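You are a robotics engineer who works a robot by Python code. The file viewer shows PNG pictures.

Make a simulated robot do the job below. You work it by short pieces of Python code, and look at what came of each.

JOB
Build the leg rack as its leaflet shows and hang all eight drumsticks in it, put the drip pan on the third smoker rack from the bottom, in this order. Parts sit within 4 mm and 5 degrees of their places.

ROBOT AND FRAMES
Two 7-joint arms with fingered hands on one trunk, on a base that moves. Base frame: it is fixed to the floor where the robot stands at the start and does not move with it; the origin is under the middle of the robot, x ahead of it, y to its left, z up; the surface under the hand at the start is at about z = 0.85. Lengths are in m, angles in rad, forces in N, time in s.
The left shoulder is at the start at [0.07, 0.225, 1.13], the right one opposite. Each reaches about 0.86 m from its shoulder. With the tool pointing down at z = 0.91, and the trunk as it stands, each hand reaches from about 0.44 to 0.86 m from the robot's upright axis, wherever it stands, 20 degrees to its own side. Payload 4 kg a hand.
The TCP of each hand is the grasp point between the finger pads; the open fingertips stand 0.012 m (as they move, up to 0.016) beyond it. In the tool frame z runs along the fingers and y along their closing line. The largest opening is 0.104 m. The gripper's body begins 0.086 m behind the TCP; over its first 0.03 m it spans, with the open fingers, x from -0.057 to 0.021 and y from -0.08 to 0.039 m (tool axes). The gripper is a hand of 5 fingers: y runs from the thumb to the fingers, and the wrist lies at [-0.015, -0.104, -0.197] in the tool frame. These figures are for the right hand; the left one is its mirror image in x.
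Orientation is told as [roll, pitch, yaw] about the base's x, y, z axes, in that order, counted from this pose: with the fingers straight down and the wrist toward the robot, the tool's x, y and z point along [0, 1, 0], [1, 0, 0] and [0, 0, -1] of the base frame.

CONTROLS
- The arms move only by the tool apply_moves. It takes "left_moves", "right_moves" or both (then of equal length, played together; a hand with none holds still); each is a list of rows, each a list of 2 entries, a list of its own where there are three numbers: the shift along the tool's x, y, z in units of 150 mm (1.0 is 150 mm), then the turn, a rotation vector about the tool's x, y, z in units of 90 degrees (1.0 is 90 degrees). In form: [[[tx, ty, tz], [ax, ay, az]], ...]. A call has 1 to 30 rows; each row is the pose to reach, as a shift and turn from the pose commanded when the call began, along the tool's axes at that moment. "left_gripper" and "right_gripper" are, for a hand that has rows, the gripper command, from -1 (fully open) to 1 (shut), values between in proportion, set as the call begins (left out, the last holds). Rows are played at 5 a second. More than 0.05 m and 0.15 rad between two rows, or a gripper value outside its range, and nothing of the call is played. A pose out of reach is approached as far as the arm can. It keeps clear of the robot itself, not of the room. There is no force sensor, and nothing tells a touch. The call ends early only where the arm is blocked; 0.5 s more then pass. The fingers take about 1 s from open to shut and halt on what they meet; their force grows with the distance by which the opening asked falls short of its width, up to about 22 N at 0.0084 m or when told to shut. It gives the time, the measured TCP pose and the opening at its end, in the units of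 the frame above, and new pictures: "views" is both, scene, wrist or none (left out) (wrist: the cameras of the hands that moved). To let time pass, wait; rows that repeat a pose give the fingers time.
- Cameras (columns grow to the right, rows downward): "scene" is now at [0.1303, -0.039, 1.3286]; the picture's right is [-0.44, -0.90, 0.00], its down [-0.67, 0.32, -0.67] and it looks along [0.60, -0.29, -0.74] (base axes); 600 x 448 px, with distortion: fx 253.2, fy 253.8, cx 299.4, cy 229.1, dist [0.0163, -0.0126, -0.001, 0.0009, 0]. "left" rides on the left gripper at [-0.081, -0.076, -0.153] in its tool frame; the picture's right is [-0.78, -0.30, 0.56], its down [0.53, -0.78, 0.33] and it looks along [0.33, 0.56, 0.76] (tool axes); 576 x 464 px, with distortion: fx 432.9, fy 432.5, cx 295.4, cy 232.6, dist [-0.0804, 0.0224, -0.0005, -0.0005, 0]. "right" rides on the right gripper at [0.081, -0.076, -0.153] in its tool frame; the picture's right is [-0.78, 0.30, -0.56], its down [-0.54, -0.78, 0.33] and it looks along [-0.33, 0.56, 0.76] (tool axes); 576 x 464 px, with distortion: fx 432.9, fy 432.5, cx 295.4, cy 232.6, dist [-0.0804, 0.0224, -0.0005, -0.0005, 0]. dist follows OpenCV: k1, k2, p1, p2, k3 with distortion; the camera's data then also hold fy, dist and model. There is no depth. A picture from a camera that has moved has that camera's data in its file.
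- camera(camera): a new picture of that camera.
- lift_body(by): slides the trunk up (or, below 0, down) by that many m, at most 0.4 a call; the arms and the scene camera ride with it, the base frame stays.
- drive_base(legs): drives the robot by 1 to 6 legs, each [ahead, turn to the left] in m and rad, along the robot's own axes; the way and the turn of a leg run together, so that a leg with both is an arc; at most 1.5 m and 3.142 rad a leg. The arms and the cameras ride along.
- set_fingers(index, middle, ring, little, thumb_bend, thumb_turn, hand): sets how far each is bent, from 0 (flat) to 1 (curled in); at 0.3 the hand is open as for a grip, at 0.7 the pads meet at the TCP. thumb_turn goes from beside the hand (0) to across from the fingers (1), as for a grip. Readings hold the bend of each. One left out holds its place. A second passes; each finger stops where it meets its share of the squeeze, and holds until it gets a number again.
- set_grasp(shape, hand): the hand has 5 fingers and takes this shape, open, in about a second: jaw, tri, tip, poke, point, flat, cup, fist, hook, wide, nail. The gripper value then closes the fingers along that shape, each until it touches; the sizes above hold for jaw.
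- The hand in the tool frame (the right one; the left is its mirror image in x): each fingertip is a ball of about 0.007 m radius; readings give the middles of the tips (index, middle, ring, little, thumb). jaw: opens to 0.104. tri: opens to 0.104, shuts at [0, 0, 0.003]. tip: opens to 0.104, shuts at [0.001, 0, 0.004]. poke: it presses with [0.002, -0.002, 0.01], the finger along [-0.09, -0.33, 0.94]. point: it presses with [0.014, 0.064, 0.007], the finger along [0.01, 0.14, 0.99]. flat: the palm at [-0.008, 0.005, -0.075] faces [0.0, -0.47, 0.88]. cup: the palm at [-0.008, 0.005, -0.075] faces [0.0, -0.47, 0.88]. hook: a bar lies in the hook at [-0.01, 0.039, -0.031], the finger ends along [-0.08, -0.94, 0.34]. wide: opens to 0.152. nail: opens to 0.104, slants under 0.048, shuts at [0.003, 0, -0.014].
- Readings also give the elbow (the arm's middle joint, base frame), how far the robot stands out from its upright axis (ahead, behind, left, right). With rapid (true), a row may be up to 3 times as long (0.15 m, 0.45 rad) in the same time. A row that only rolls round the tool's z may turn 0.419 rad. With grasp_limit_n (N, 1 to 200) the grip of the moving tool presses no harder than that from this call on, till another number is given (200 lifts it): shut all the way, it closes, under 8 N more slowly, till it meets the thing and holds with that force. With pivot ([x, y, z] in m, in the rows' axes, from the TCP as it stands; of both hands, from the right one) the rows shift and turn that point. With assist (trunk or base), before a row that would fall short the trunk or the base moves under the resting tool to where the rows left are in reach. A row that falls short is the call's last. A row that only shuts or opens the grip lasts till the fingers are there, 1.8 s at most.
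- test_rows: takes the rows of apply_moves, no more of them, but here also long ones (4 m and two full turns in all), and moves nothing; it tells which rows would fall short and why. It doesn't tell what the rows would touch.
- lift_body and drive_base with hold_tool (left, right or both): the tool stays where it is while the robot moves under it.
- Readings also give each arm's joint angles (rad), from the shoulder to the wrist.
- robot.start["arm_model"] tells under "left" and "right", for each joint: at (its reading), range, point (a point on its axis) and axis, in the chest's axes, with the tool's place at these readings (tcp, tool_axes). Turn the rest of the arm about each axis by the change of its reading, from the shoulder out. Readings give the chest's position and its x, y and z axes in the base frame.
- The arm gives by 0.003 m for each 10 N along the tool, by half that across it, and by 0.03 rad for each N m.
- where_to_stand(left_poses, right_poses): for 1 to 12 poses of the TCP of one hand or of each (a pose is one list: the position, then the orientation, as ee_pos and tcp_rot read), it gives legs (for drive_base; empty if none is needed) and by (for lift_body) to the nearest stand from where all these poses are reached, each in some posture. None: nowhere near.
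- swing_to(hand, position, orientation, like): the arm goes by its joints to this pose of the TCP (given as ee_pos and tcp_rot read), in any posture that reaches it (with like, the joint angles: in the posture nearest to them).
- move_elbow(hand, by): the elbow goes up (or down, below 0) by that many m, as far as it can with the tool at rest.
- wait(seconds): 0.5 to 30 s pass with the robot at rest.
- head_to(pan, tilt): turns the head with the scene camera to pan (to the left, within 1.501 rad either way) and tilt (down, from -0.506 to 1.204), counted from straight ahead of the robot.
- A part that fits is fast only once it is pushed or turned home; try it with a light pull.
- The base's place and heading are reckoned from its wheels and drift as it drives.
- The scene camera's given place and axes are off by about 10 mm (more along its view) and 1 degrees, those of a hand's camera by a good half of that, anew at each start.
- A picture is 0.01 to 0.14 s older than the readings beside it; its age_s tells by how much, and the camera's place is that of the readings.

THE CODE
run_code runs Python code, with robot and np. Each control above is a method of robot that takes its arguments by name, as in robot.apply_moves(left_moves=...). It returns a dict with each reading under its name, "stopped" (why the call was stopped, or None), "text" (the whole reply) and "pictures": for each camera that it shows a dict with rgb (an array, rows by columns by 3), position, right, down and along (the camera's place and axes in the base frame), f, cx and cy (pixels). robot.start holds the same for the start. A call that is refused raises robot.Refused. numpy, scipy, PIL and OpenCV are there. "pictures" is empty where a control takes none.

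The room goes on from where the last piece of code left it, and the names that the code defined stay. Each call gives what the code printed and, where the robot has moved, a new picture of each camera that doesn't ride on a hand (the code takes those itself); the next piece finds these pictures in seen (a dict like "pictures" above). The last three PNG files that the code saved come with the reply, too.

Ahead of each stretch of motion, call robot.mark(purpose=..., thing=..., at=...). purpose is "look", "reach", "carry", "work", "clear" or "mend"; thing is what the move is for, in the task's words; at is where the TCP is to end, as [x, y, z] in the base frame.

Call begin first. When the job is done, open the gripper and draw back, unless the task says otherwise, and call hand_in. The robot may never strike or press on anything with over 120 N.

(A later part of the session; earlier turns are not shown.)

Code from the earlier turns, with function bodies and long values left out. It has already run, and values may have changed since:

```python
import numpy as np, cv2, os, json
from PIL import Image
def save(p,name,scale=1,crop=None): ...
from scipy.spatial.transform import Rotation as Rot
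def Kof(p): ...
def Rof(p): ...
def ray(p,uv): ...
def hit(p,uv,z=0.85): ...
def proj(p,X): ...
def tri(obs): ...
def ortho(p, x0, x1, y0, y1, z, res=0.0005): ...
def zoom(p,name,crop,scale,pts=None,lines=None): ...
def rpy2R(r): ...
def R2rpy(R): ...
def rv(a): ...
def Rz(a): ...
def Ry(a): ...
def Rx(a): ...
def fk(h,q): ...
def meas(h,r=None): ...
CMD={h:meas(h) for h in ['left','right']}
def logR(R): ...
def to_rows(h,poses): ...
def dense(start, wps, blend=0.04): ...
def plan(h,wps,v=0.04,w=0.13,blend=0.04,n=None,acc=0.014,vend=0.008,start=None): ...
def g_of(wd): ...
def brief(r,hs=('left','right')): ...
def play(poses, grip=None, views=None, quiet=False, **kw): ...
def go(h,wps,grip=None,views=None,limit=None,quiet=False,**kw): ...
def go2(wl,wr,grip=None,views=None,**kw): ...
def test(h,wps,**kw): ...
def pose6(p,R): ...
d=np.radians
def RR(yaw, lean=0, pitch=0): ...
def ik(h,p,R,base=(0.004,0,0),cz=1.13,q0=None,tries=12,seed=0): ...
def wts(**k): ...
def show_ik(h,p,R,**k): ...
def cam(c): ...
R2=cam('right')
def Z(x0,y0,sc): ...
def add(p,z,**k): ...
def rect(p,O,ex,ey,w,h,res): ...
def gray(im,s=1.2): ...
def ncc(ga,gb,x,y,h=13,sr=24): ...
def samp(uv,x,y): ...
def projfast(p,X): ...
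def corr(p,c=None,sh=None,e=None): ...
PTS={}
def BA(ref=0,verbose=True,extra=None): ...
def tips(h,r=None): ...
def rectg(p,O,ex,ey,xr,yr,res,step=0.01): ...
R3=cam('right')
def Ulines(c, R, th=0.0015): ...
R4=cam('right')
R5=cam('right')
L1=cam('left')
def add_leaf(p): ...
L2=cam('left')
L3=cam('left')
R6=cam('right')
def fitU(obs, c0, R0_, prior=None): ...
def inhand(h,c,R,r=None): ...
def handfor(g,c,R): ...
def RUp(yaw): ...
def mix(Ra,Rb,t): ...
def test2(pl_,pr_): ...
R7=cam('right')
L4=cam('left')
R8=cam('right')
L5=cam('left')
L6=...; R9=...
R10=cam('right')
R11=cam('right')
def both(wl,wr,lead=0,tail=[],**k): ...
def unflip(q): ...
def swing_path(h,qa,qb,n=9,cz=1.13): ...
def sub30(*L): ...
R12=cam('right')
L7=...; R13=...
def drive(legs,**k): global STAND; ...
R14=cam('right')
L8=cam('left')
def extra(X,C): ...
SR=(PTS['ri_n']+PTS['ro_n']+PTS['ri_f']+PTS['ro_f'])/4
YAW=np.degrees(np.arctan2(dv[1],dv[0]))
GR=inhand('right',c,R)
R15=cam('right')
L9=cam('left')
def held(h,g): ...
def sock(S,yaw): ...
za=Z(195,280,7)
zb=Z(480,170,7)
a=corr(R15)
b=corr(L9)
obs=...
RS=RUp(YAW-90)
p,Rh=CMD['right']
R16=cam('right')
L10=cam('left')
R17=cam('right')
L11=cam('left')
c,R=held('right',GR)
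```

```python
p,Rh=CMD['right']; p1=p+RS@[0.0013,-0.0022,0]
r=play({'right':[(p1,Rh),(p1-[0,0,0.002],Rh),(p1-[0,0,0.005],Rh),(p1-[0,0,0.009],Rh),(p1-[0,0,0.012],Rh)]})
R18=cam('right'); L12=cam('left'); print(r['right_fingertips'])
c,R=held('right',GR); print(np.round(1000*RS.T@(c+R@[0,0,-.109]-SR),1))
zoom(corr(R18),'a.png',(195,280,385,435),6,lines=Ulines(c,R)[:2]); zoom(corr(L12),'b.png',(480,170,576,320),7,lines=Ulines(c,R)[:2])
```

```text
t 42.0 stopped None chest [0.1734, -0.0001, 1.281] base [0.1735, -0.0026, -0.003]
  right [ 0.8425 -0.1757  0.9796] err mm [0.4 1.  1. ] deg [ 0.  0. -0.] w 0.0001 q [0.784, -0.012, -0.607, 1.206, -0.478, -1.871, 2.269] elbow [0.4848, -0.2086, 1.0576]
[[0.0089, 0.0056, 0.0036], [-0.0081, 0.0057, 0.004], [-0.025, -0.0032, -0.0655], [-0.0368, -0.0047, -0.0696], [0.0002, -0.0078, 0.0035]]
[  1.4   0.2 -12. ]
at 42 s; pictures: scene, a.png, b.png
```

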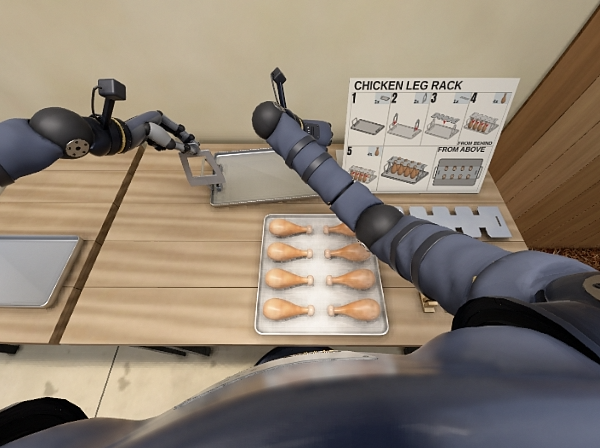

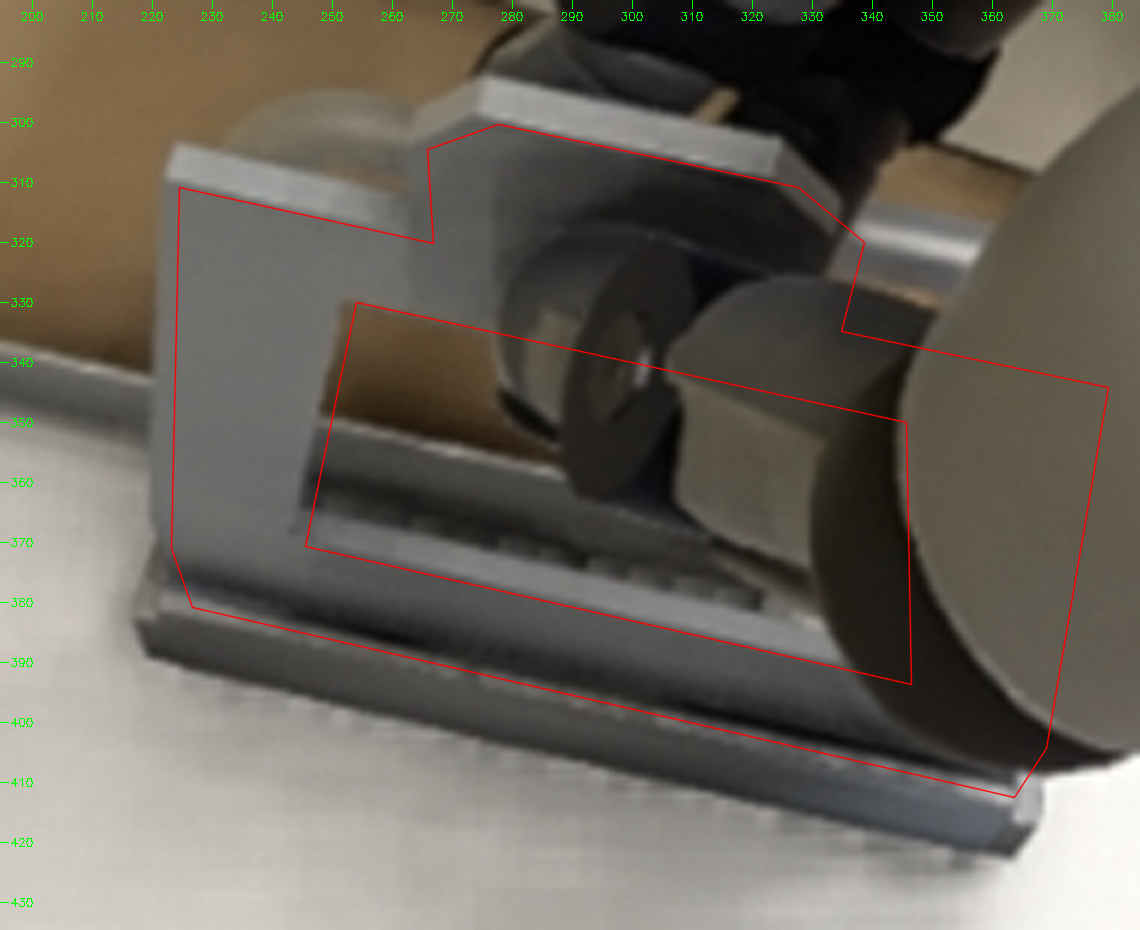

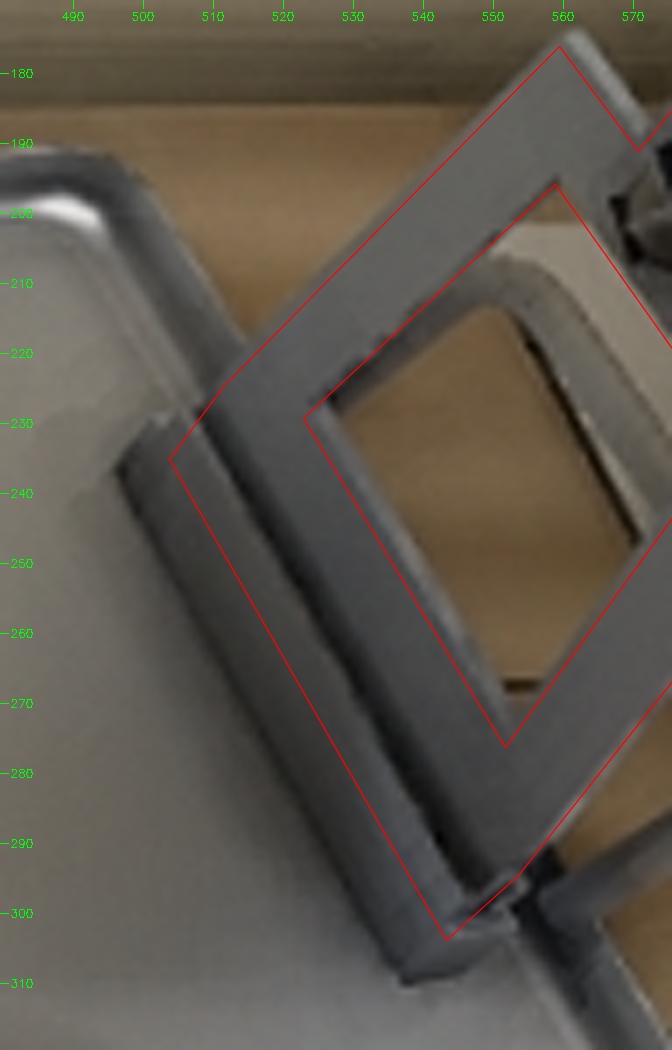

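```python
robot.mark(purpose='work',thing='press the right upright home',at=list(CMD['right'][0]-[0,0,0.013]))
p,Rh=CMD['right']
r=play({'right':[(p-[0,0,z],Rh) for z in (0.004,0.008,0.0115,0.014)]})
R19=cam('right'); L13=cam('left'); print(r['right_fingertips'])
c,R=held('right',GR); print(np.round(1000*RS.T@(c+R@[0,0,-.109]-SR),1))
zoom(corr(R19),'a.png',(195,280,385,435),6,lines=Ulines(c,R)[:2]); zoom(corr(L13),'b.png',(480,170,576,320),7,lines=Ulines(c,R)[:2])
```

```text
t 43.2 stopped None chest [0.1731, -0.0, 1.2811] base [0.1735, -0.0026, -0.003]
  right [ 0.8429 -0.1745  0.9661] err mm [0.8 2.2 1.5] deg [ 0.2 -0.1  0. ] w 0.0001 q [0.77, -0.017, -0.607, 1.182, -0.483, -1.843, 2.29] elbow [0.4835, -0.2091, 1.056]
[[0.0089, 0.0056, 0.0036], [-0.0081, 0.0057, 0.004], [-0.025, -0.0032, -0.0655], [-0.0368, -0.0047, -0.0696], [0.0002, -0.0078, 0.0035]]
[  0.9  -1.5 -25.5]
at 43 s; pictures: scene, a.png, b.png
```

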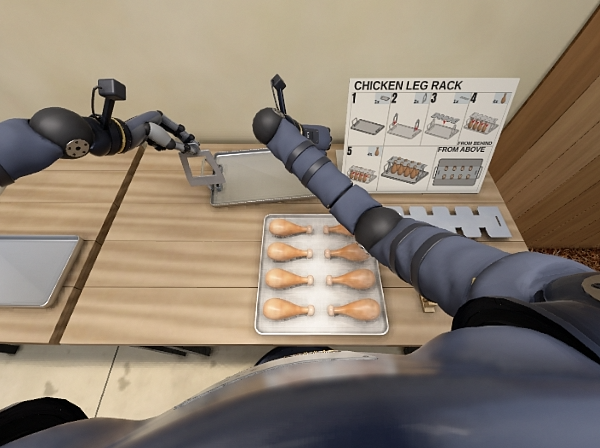

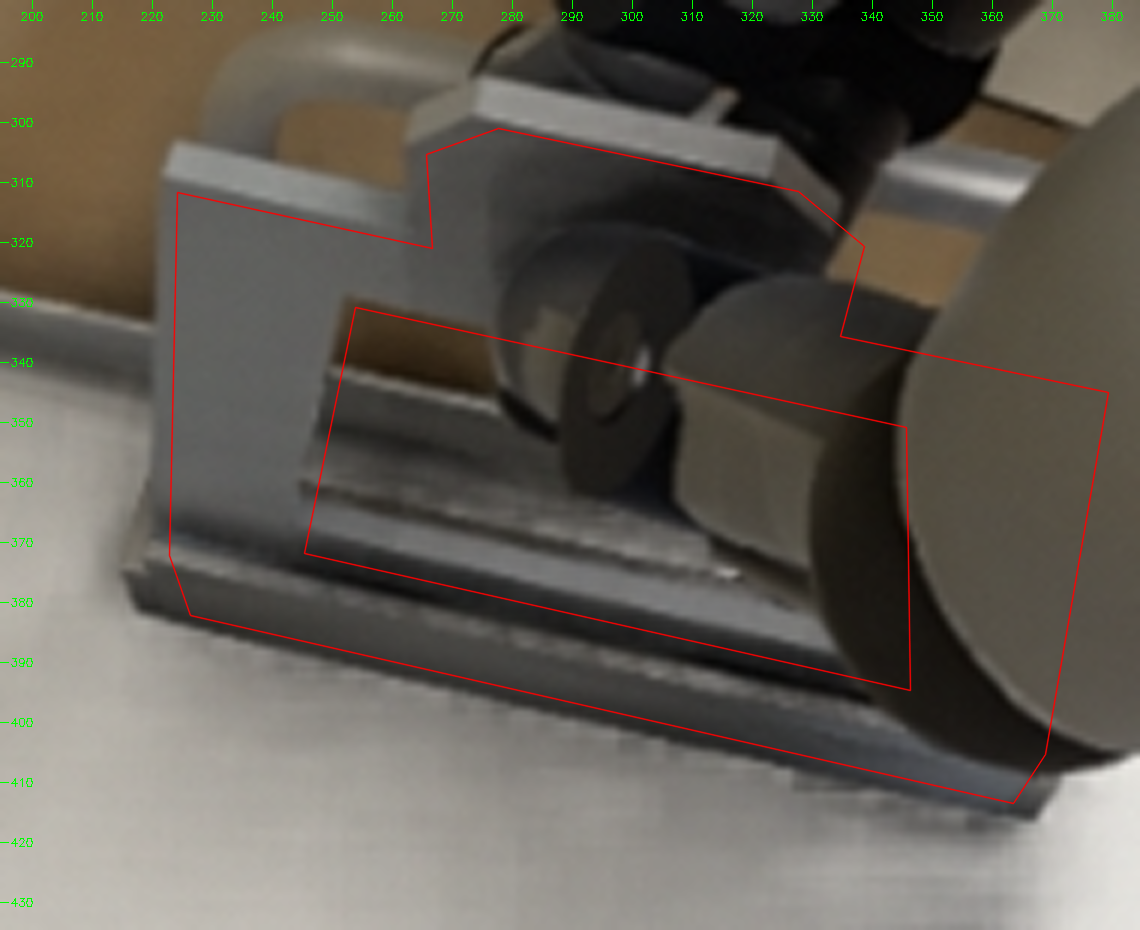

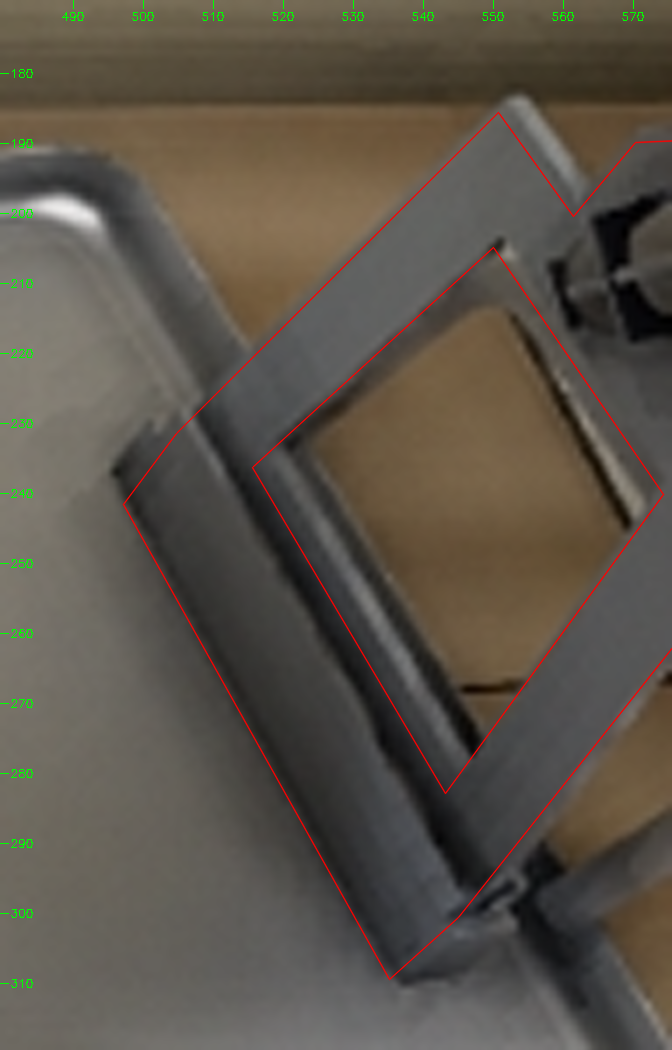

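```python
p,Rh=CMD['right']
r=play({'right':[(p-[0,0,z],Rh) for z in (0.002,0.004)]})
R20=cam('right'); L14=cam('left'); print(r['right_fingertips'])
def side(ps,crop,sc,name):
    x0,y0,x1,y1=crop
    Image.fromarray(np.hstack([cv2.resize(p['rgb'][y0:y1,x0:x1],None,fx=sc,fy=sc,interpolation=cv2.INTER_CUBIC) for p in ps])).save(name)
def shift(pa,pb,uv,h=6):
    m=ncc(gray(pa['rgb'],0.6),gray(pb['rgb'],0.6),uv[0],uv[1],h=h,sr=14); return None if m is None else np.round(np.array(m)-uv,2)
print('left cam: shoulder',shift(L13,L14,(553,185)),'socket',shift(L13,L14,(500,234)),'prev step',shift(L12,L13,(561,176)))
print('right cam: shoulder',shift(R19,R20,(224,307)),'socket',shift(R19,R20,(218,378)))
side([R19,R20],(205,280,345,420),4,'a.png')
```

```text
t 44.0 stopped None chest [0.1714, -0.0002, 1.2814] base [0.1735, -0.0026, -0.003]
  right [ 0.8426 -0.1749  0.9651] err mm [0.5 1.8 4.5] deg [ 0.2 -0.4  0. ] w 0.0001 q [0.766, -0.016, -0.607, 1.18, -0.485, -1.838, 2.292] elbow [0.4829, -0.208, 1.0547]
[[0.0089, 0.0056, 0.0036], [-0.0081, 0.0057, 0.004], [-0.025, -0.0032, -0.0655], [-0.0368, -0.0047, -0.0696], [0.0012, -0.0074, 0.0034]]
left cam: shoulder [0.56 0.05] socket [-0.2  -0.16] prev step None
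right cam: shoulder [-0.25 -0.89] socket [-0.14  1.13]
at 44 s; pictures: scene, a.png
```

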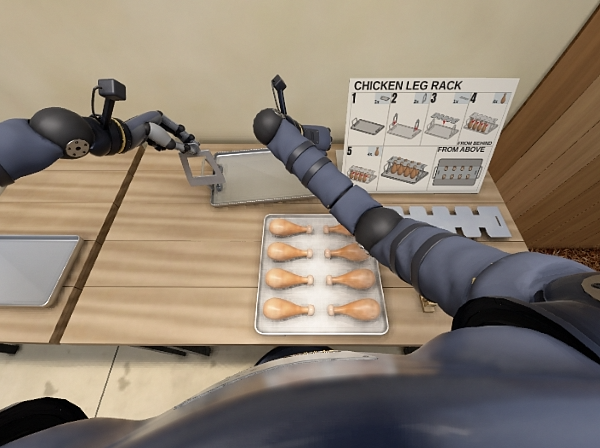

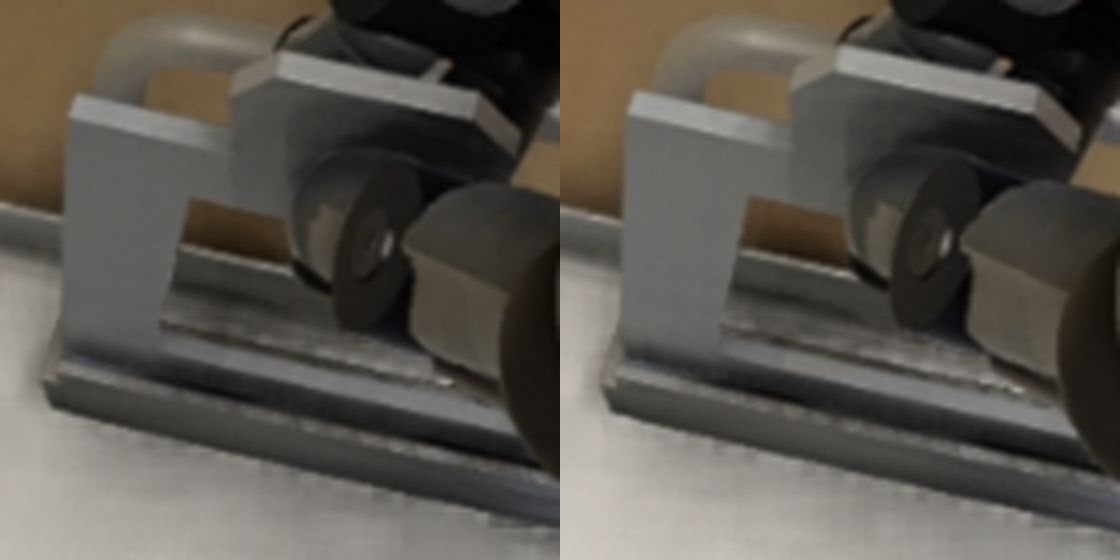

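```python
L15=cam('left'); P9=cam('scene')
zoom(L15,'a.png',(190,270,380,435),6); zoom(P9,'b.png',(160,125,260,215),10)
```

```text
at 44 s; pictures: a.png, b.png
```

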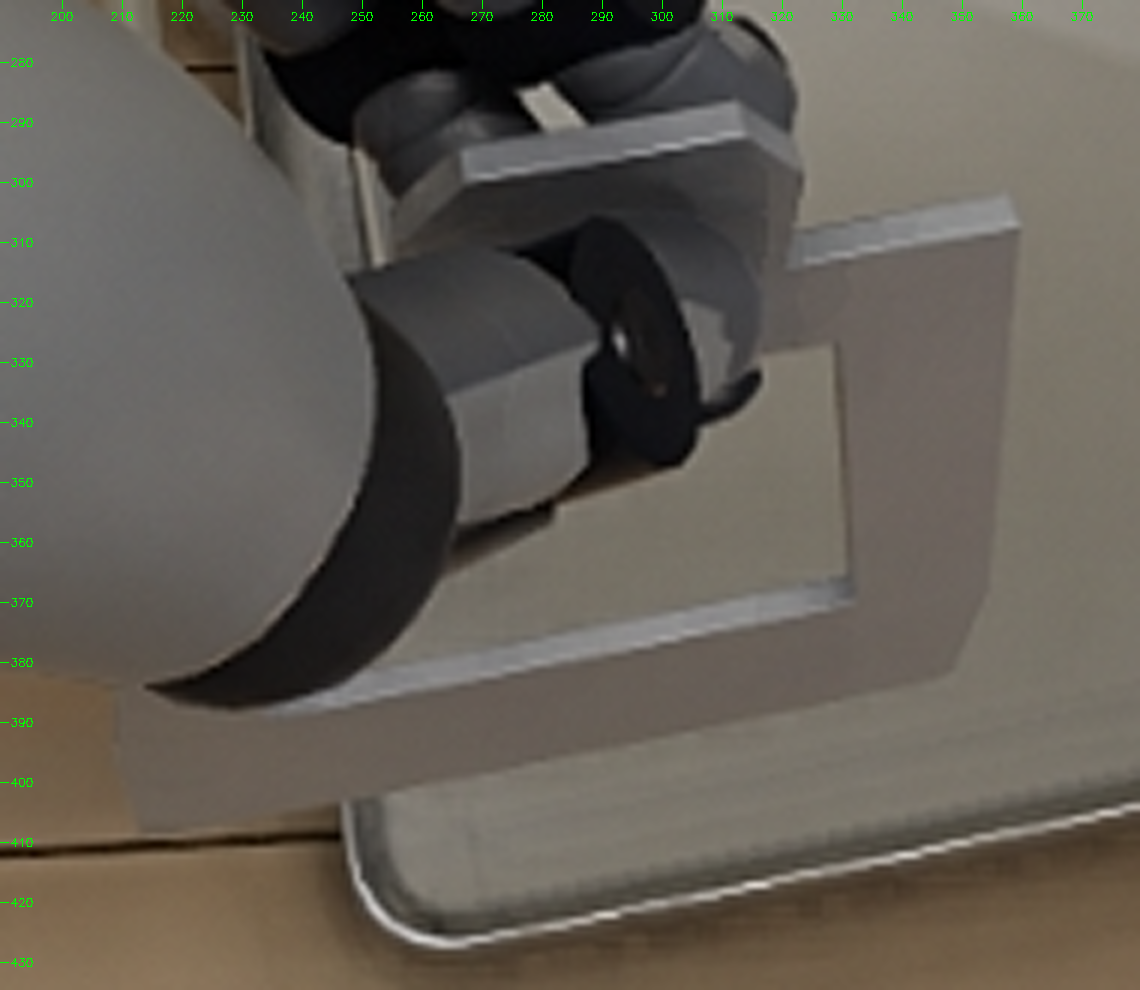

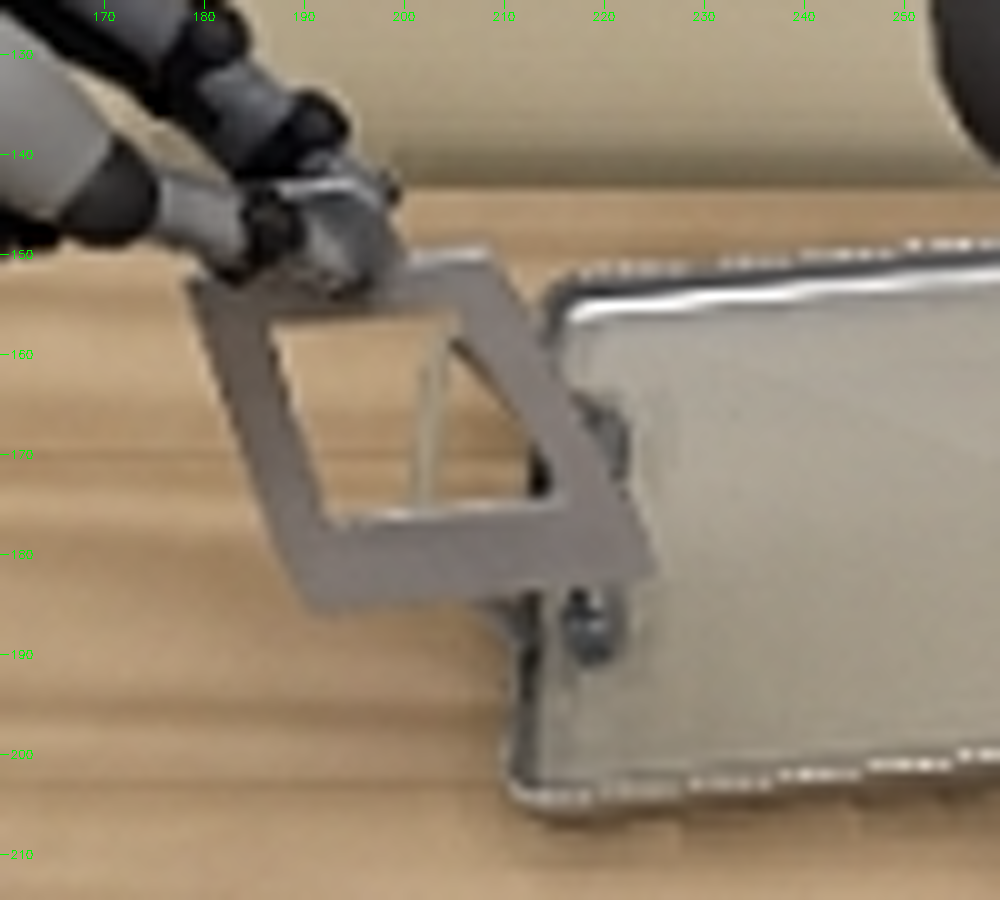

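```python
za=Z(190,270,6);zb=Z(160,125,10); a=corr(L15);b=corr(P9)
obs=[(a,'tl',-1,za(462,182)),(a,'tr',-1,za(743,136)),(a,'nr',-1,za(790,269)),(a,'rs',-1,za(1021,229)),(a,'wtr',-1,za(836,343)),(a,'wbr',-1,za(853,601)),(a,'bl',-1,za(137,838)),(a,'br',-1,za(952,672)),(a,'rs',1,za(1007,195)),
     (b,'bl',-1,zb(307,613)),(b,'br',-1,zb(660,574)),(b,'wtl',-1,zb(270,325)),(b,'wbl',-1,zb(327,527)),(b,'wbr',-1,zb(567,505)),(b,'ls',-1,zb(185,285)),(b,'rs',-1,zb(492,260))]
c,R=fitU(obs,np.array([0.77,0.13,1.065]),RUp(0))
print(c,R); print('tips',np.round((tips('left')-c)@R*1000,1))
GL=inhand('left',c,R)
eS=np.array([np.cos(d(YAW)),np.sin(d(YAW)),0]); nS=np.array([-eS[1],eS[0],0])
SL=(PTS['lo_f']+PTS['li_f'])/2-0.0455*eS; print(SL,SR+0.295*nS,PTS['Sl_n']+0.047*eS)
SL=(SL+SR+0.295*nS)/2
lp,lR=handfor(GL,SL+[0,0,0.109+0.022],RUp(YAW+90)); print(lp,np.degrees(R2rpy(lR)))
# plate
el=PTS['t3l']-PTS['nl']; el[2]=0; el/=np.linalg.norm(el); ew=np.array([-el[1],el[0],0]); print(el,ew,[np.round([(PTS[k]-PTS['nl'])@el*1000,(PTS[k]-PTS['nl'])@ew*1000],1) for k in ['fl','sf','sn','fi1','n1','t2l','t2r','t3l','f2l']])
p,Rh=CMD['right']
wr=[(p+[-0.005,0.003,0.05],Rh),(p+[-0.10,0.0,0.09],mix(Rh,RR(-12.3),0.15)),([0.58,-0.45,1.0],RR(-12.3))]
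wl=[(lp+[-0.03,0.01,0.04],mix(CMD['left'][1],lR,0.85)),(lp,lR)]
pr_=[CMD['right']]+plan('right',wr); pl_=[CMD['left']]*6+plan('left',wl); n=max(len(pl_),len(pr_)); print(len(pl_),len(pr_))
pl_+= [pl_[-1]]*(n-len(pl_)); pr_+=[pr_[-1]]*(n-len(pr_)); test2(pl_,pr_)
test('right',wr+[([0.572,-0.475,0.875],RR(-12.3)),([0.572,-0.475,0.95],RR(-12.3)),([0.66,-0.2,1.02],RR(-10))])
```

```text
res [-0.3  0.7  0.1  0.7 -1.1  0.  -0.  -0.3  1.2 -1.1 -0.5  0.3  0.4 -0.1 -1.1  0.9  0.4 -0.2  1.2 -0.1  0.7  0.3 -0.2 -0.7  0.6 -0.6  0.8 -0.8  0.1
 -1.   0.2 -1.4]
[0.7694 0.1287 1.0657] [[-0.0876  0.9956  0.0322]
 [-0.9961 -0.0878  0.0045]
 [ 0.0073 -0.0317  0.9995]]
tips [[  6.8   6.2   9.1]
 [ -6.9   6.   -1.5]
 [-62.5 -11.1  40.8]
 [-75.7 -14.1  37.3]
 [  1.7  -7.7   4.5]]
[0.8743 0.1193 0.8773] [0.8735 0.1196 0.8774] [0.8739 0.121  0.871 ]
[0.8722 0.1201 1.015 ] [-39.7902  -1.9626  89.5397]
[-0.2178 -0.976   0.    ] [ 0.976  -0.2178  0.    ] [array([ -0.1, 100.2]), array([16.8, 66. ]), array([16.8, 34.4]), array([60. , 70.8]), array([54.7, -0.7]), array([83.1, -0.5]), array([119.5,   0. ]), array([146.9,   0. ]), array([ 83. , 100.2])]
21 18
21 ['every row is in reach']
right 29 rows: every row is in reach
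right fingertips at the last pose, as now bent (base frame): [[0.668, -0.191, 1.016], [0.666, -0.208, 1.016], [0.653, -0.223, 1.085], [0.65, -0.234, 1.09], [0.654, -0.196, 1.017]]
at 44 s; pictures: scene
```

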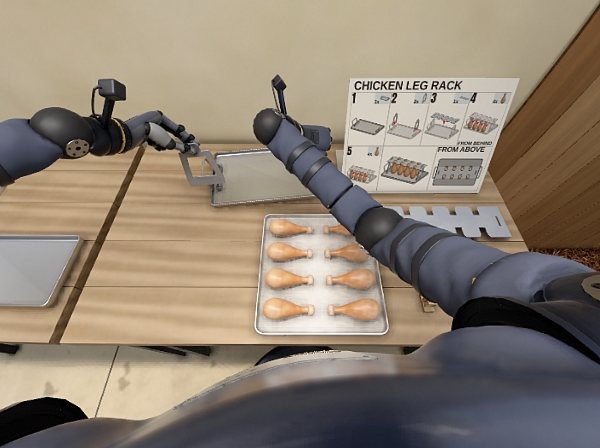

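```python
robot.mark(purpose='clear',thing='right upright',at=list(p+[-0.005,0.003,0.05]))
p0=p+[0,0,0.0035]
first=[(p0,Rh),(p0,Rh),(p0+[0,0,0.008],Rh),(p0+[-0.002,0.001,0.025],Rh)]
rest=plan('right',[(p+[-0.01,0.003,0.06],Rh),(p+[-0.10,0.0,0.09],mix(Rh,RR(-12.3),0.15)),([0.575,-0.46,0.99],RR(-12.3))],start=first[-1])
pr_=first+rest; pl_=[CMD['left']]*7+plan('left',wl); n=max(len(pl_),len(pr_))
pl_+= [pl_[-1]]*(n-len(pl_)); pr_+=[pr_[-1]]*(n-len(pr_)); test2(pl_,pr_)
r=play({'left':pl_,'right':pr_},{'right':g_of(0.034)})
L16=cam('left'); R21=cam('right'); P10=cam('scene')
c,R=held('left',GL)
zoom(corr(L16),'a.png',(190,270,380,435),6,lines=Ulines(c,R)[:2]+sock(SL,YAW)); zoom(P10,'b.png',(190,100,350,220),8); save(R21,'r.png',2)
```

```text
22 ['every row is in reach']
t 49.4 stopped None chest [0.1717, -0.0005, 1.2807] base [0.1735, -0.0026, -0.003]
  left [0.8742 0.1229 1.0168] err mm [2.  2.8 1.8] deg [ 0.   0.1 -0. ] w 0.0 q [1.335, 0.194, -1.59, 1.21, 0.492, -1.754, 2.806] elbow [0.5603, 0.2684, 1.2047]
  right [ 0.575  -0.4593  0.9891] err mm [ 0.   0.7 -0.9] deg [ 0.  -0.1 -0.3] w 0.0353 q [-0.295, 0.756, 0.543, 2.171, 0.754, -1.435, 0.274] elbow [0.1897, -0.4595, 1.0509]
at 49 s; pictures: scene, a.png, b.png, r.png
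```

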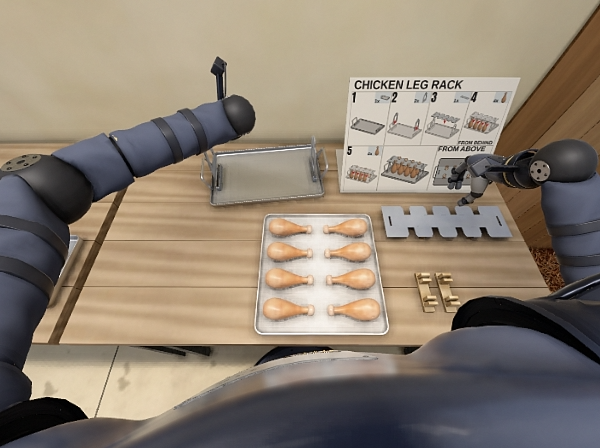

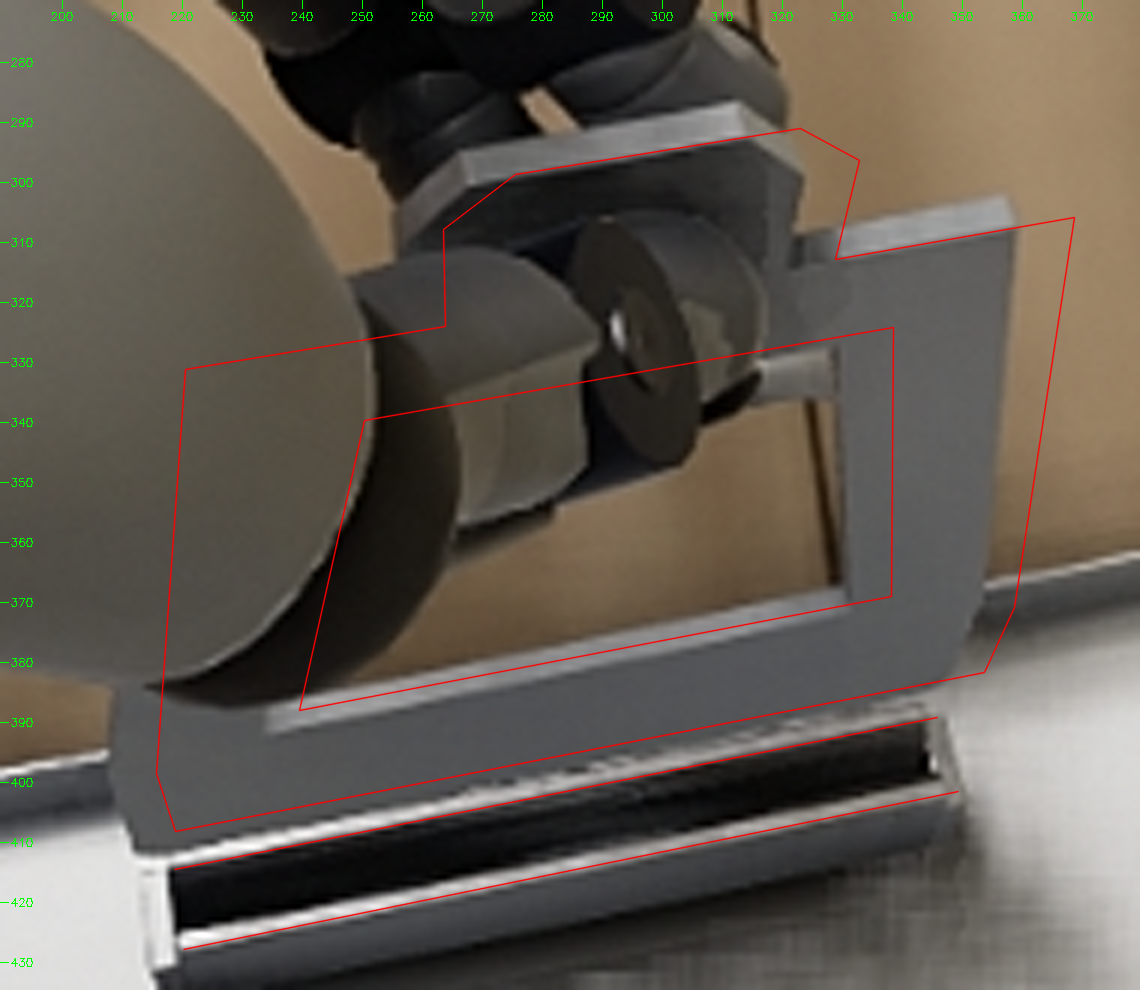

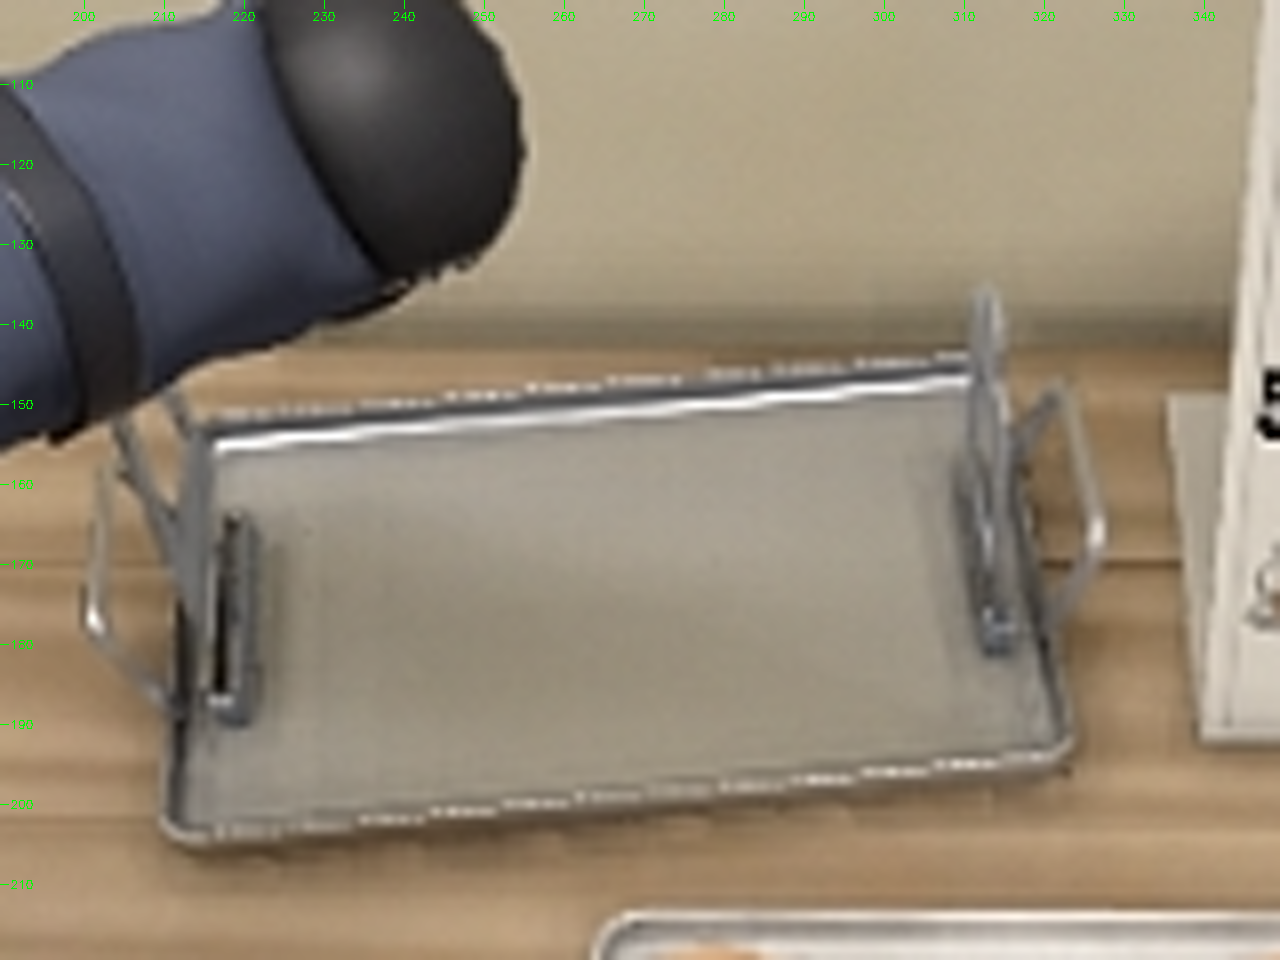

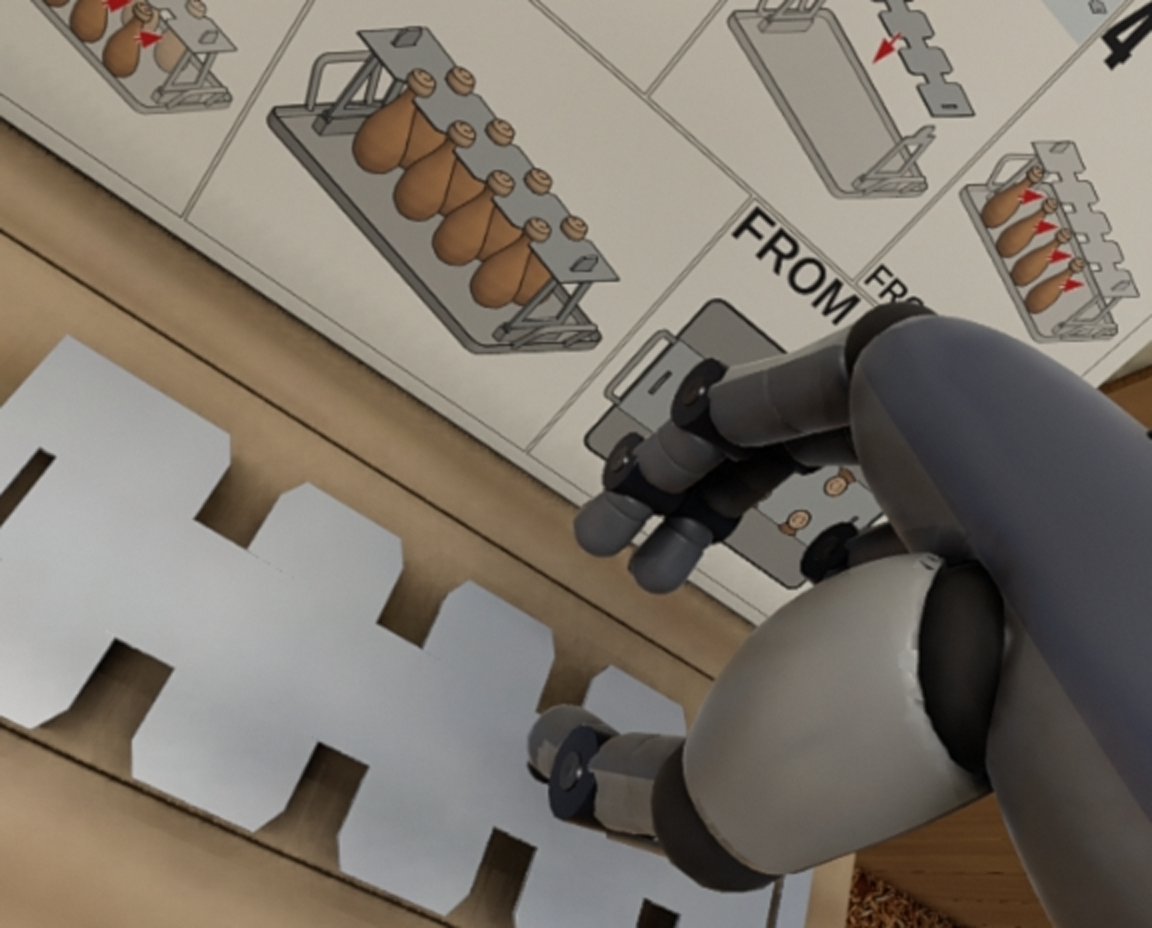

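```python
def mount(ps):
    t=[];q=[]
    for p in ps:
        pp,R=meas(p['name'],p['r']); t.append(R.T@(p['position']-pp)); q.append(R.T@Rof(p))
    return np.median(t,0),Rot.from_matrix(q).mean().as_matrix(),np.round(1000*(np.array(t)-np.median(t,0)),1)
MT={'left':mount([L1,L2,L3,L4,L5,L6,L7,L8,L9,L10,L11,L12,L13,L14,L15,L16]),'right':mount([R2,R3,R4,R5,R6,R7,R8,R9,R10,R11,R12,R13,R14,R15,R16,R17,R18,R19,R20,R21])}
print(MT['left'][0],MT['right'][0]); print(MT['left'][2].T)
def tcp_of(p):
    t,Q,_=MT[p['name']]; R=Rof(p)@Q.T; return np.array(p['position'])-R@t,R
za=Z(190,270,6); a=corr(L16)
rails=np.array([hit(a,za(*uv),SL[2]) for uv in [(168,865),(925,711),(180,940),(945,788)]]); print(rails,rails.mean(0),SL)
tp_,tR=tcp_of(L16); print(tp_,CMD['left'][0])
mid=tp_+tR@[0,-0.0012,0.003]
obs=[(a,n,-1,za(*uv)) for n,uv in dict(tl=(466,186),tr=(741,136),nr=(788,268),rs=(1017,232),wtr=(837,345),wbr=(847,601),wbl=(268,736),bl=(135,853),br=(948,682)).items()]
c,R=fitU(obs,c,R,prior=lambda c,R:[(mid-c)@R[:,1]/0.0007])
RSL=RUp(YAW+90); SLs=rails.mean(0)
print('corners in socket frame',np.round(1000*RSL.T@(c+R@[-.045,0,-.109]-SLs),1),np.round(1000*RSL.T@(c+R@[.045,0,-.109]-SLs),1),'top',np.round(1000*RSL.T@(c-SLs),1))
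```

```text
[-0.0822 -0.0778 -0.1525] [ 0.081  -0.077  -0.1535]
[[ 0.7  1.3 -0.2  0.3  0.4  0.3  0.9  0.2 -1.4 -1.2 -1.2 -1.2 -1.1 -1.8 -1.8  1.6]
 [ 0.1 -0.1 -0.1 -0.7 -0.5 -0.5 -0.7 -0.4 -1.1  0.3  0.3  0.3  0.2  0.2  0.2  1.5]
 [-0.7 -0.1 -0.1 -0.2 -0.3 -0.3  0.1 -0.7 -0.7  0.2  0.2  0.2  0.1  0.3  0.3  0.1]]
[[0.8285 0.1289 0.8773]
 [0.9185 0.1207 0.8773]
 [0.8281 0.1204 0.8773]
 [0.9174 0.1114 0.8773]] [0.8731 0.1204 0.8773] [0.8739 0.1194 0.8773]
[0.8727 0.1244 1.0157] [0.8722 0.1201 1.015 ]
res [-0.5  0.6  0.5  0.7 -0.8  0.4  0.3 -1.   1.  -1.2  0.4  1.2 -1.  -0.9  0.9  0.3 -0.7  0.2 -0.3]
corners in socket frame [-46.7   1.2  21.3] [43.3  2.8 20.7] top [ -1.    3.1 130. ]
at 49 s; pictures: none, as the robot has not moved
```

```python
robot.mark(purpose='carry',thing='left upright into its socket',at=list(CMD['left'][0]-[0,0,0.044]))
p,Rh=CMD['left']; Rh=Rz(d(-1))@Rh; p1=p+RSL@[0.0014,-0.0021,0]
r=play({'left':[(p1-[0,0,z],Rh) for z in (0.005,0.011,0.0155,0.018)]})
L17=cam('left'); P11=cam('scene')
zoom(corr(L17),'a.png',(190,270,380,435),6); zoom(P11,'b.png',(190,140,250,210),12)
```

```text
t 50.4 stopped None chest [0.1718, -0.0005, 1.2807] base [0.1735, -0.0026, -0.003]
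  left [0.876  0.1191 0.9979] err mm [2.6 1.2 0.9] deg [-0.1  0.1 -0. ] w 0.0 q [1.306, 0.18, -1.599, 1.178, 0.469, -1.714, 2.808] elbow [0.5593, 0.2642, 1.1931]
at 50 s; pictures: scene, a.png, b.png
```

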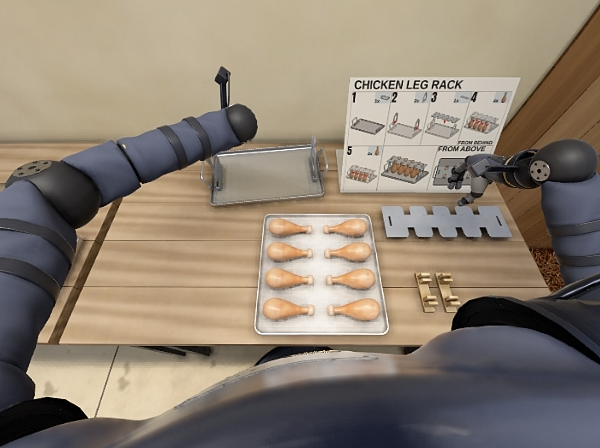

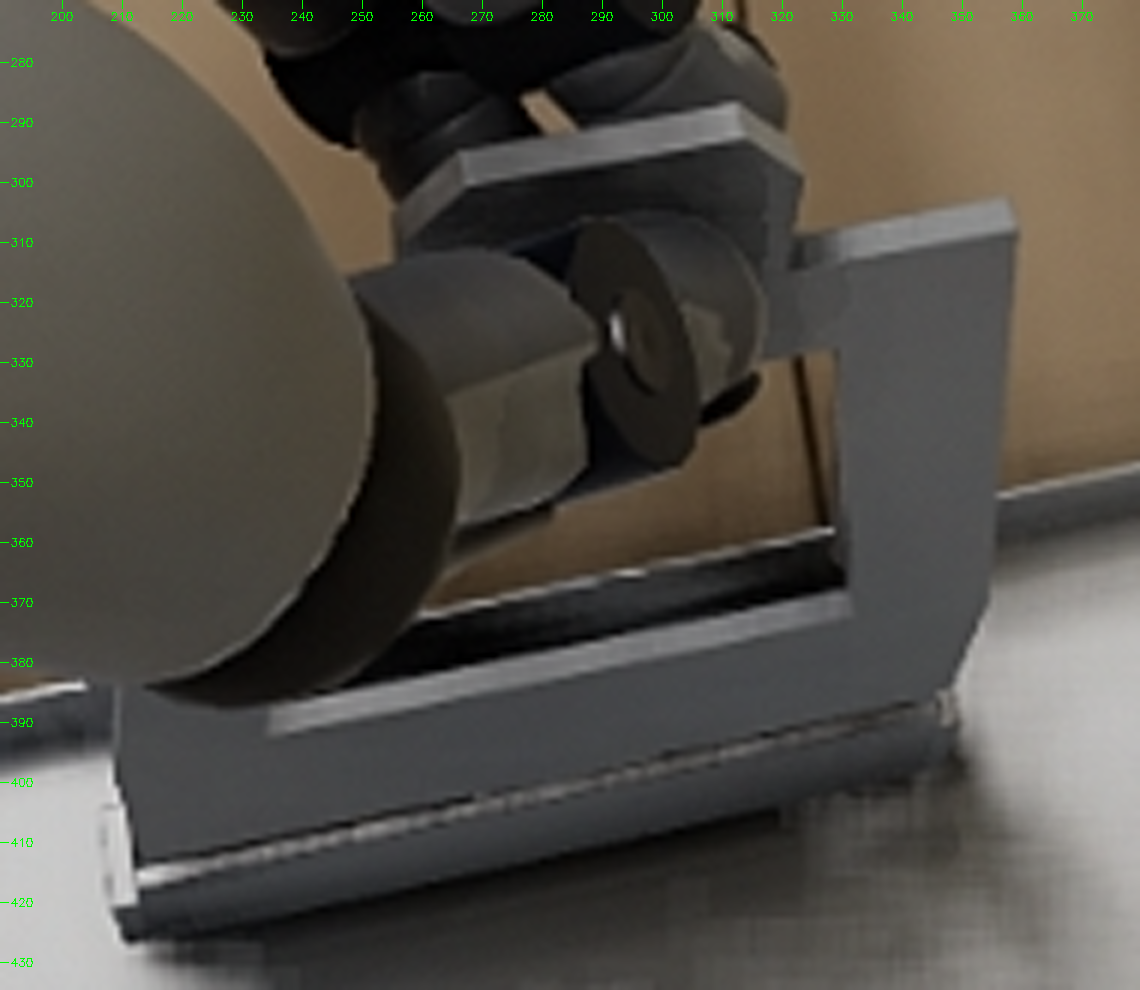

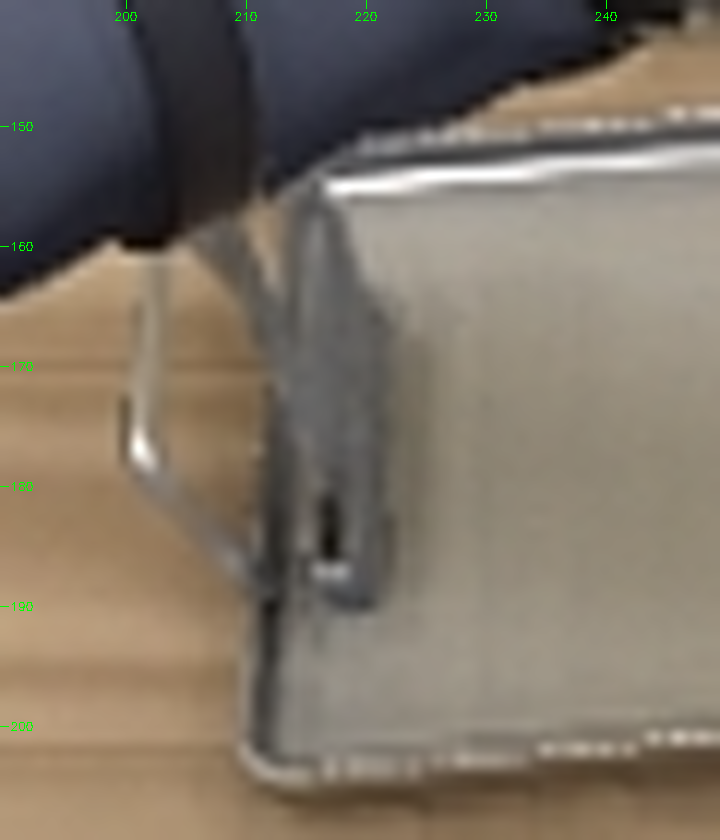

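```python
p,Rh=CMD['left']; p1=p+RSL@[0,0.0025,0]
r=play({'left':[(p1-[0,0,z],Rh) for z in (0.0,0.001,0.003,0.006,0.010,0.014)]})
L18=cam('left')
print('shoulder',shift(L17,L18,(358,305)),'window',shift(L17,L18,(331,369)))
zoom(corr(L18),'a.png',(190,270,380,435),6)
```

```text
t 51.9 stopped None chest [0.1718, -0.0005, 1.2807] base [0.1735, -0.0026, -0.003]
  left [0.8735 0.1221 0.9851] err mm [-0.1  1.7  2.1] deg [-0.1  0.1 -0. ] w 0.0 q [1.281, 0.18, -1.602, 1.166, 0.452, -1.696, 2.817] elbow [0.5558, 0.2654, 1.1871]
shoulder [-0.17 -0.27] window [ 0.2  -1.41]
at 52 s; pictures: scene, a.png
```

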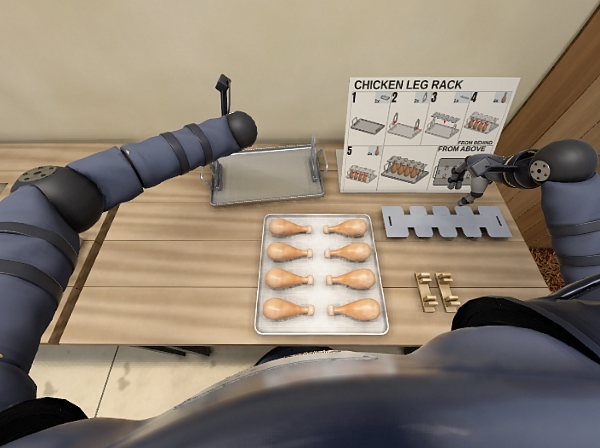

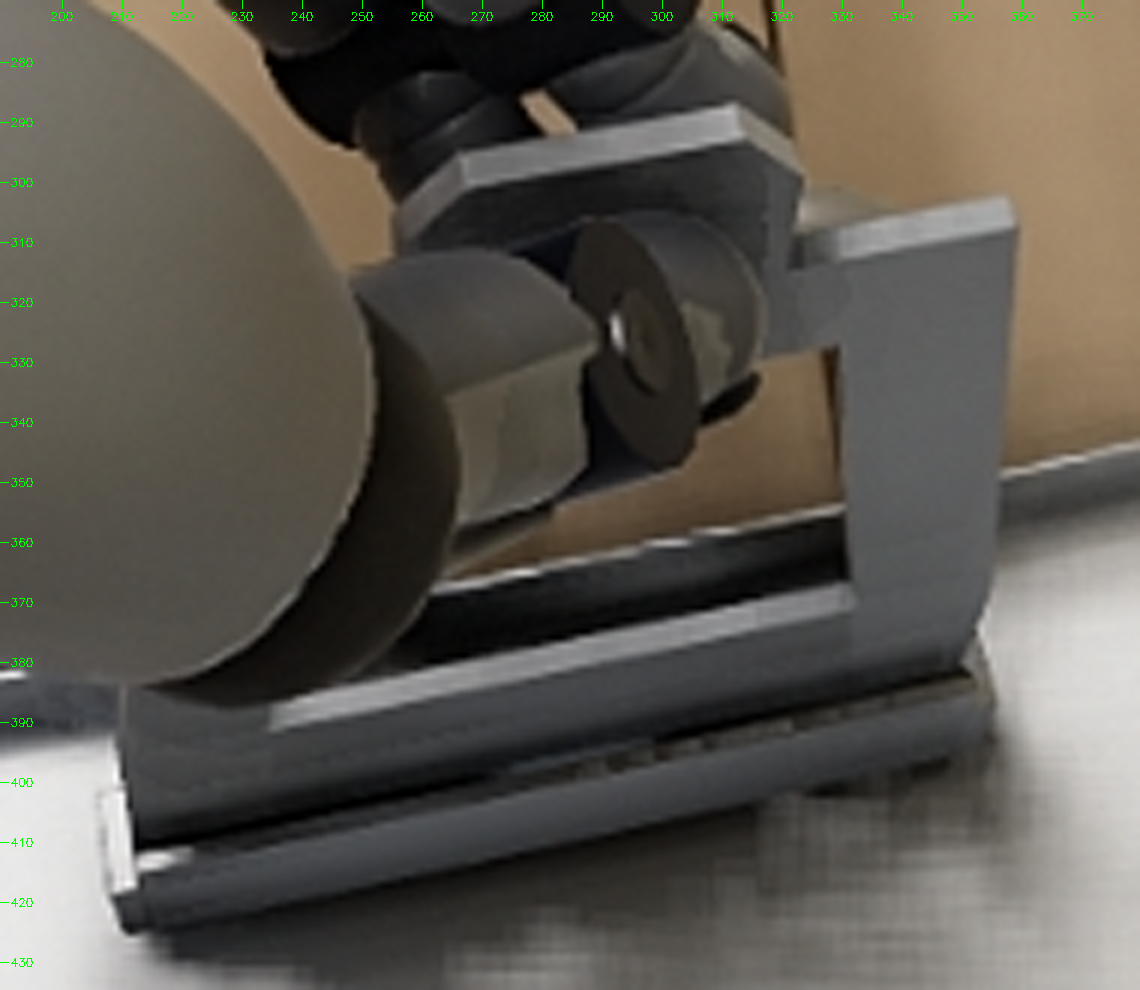

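```python
robot.mark(purpose='work',thing='press the left upright home',at=list(CMD['left'][0]-[0,0,0.014]))
p,Rh=CMD['left']
r=play({'left':[(p-[0,0,z],Rh) for z in (0.005,0.010,0.014,0.0175)]})
L19=cam('left'); P12=cam('scene')
print('shoulder',shift(L18,L19,(358,305)),'window',shift(L18,L19,(331,369)))
zoom(corr(L19),'a.png',(190,270,380,435),6)
```

```text
t 53.1 stopped None chest [0.1723, -0.0002, 1.2801] base [0.1735, -0.0026, -0.003]
  left [0.8743 0.1222 0.9698] err mm [0.7 1.8 4.3] deg [-0.  -0.1  0. ] w 0.0 q [1.253, 0.169, -1.606, 1.134, 0.429, -1.67, 2.827] elbow [0.5531, 0.2619, 1.1787]
shoulder [ 0.62 -0.93] window None
at 53 s; pictures: scene, a.png
```

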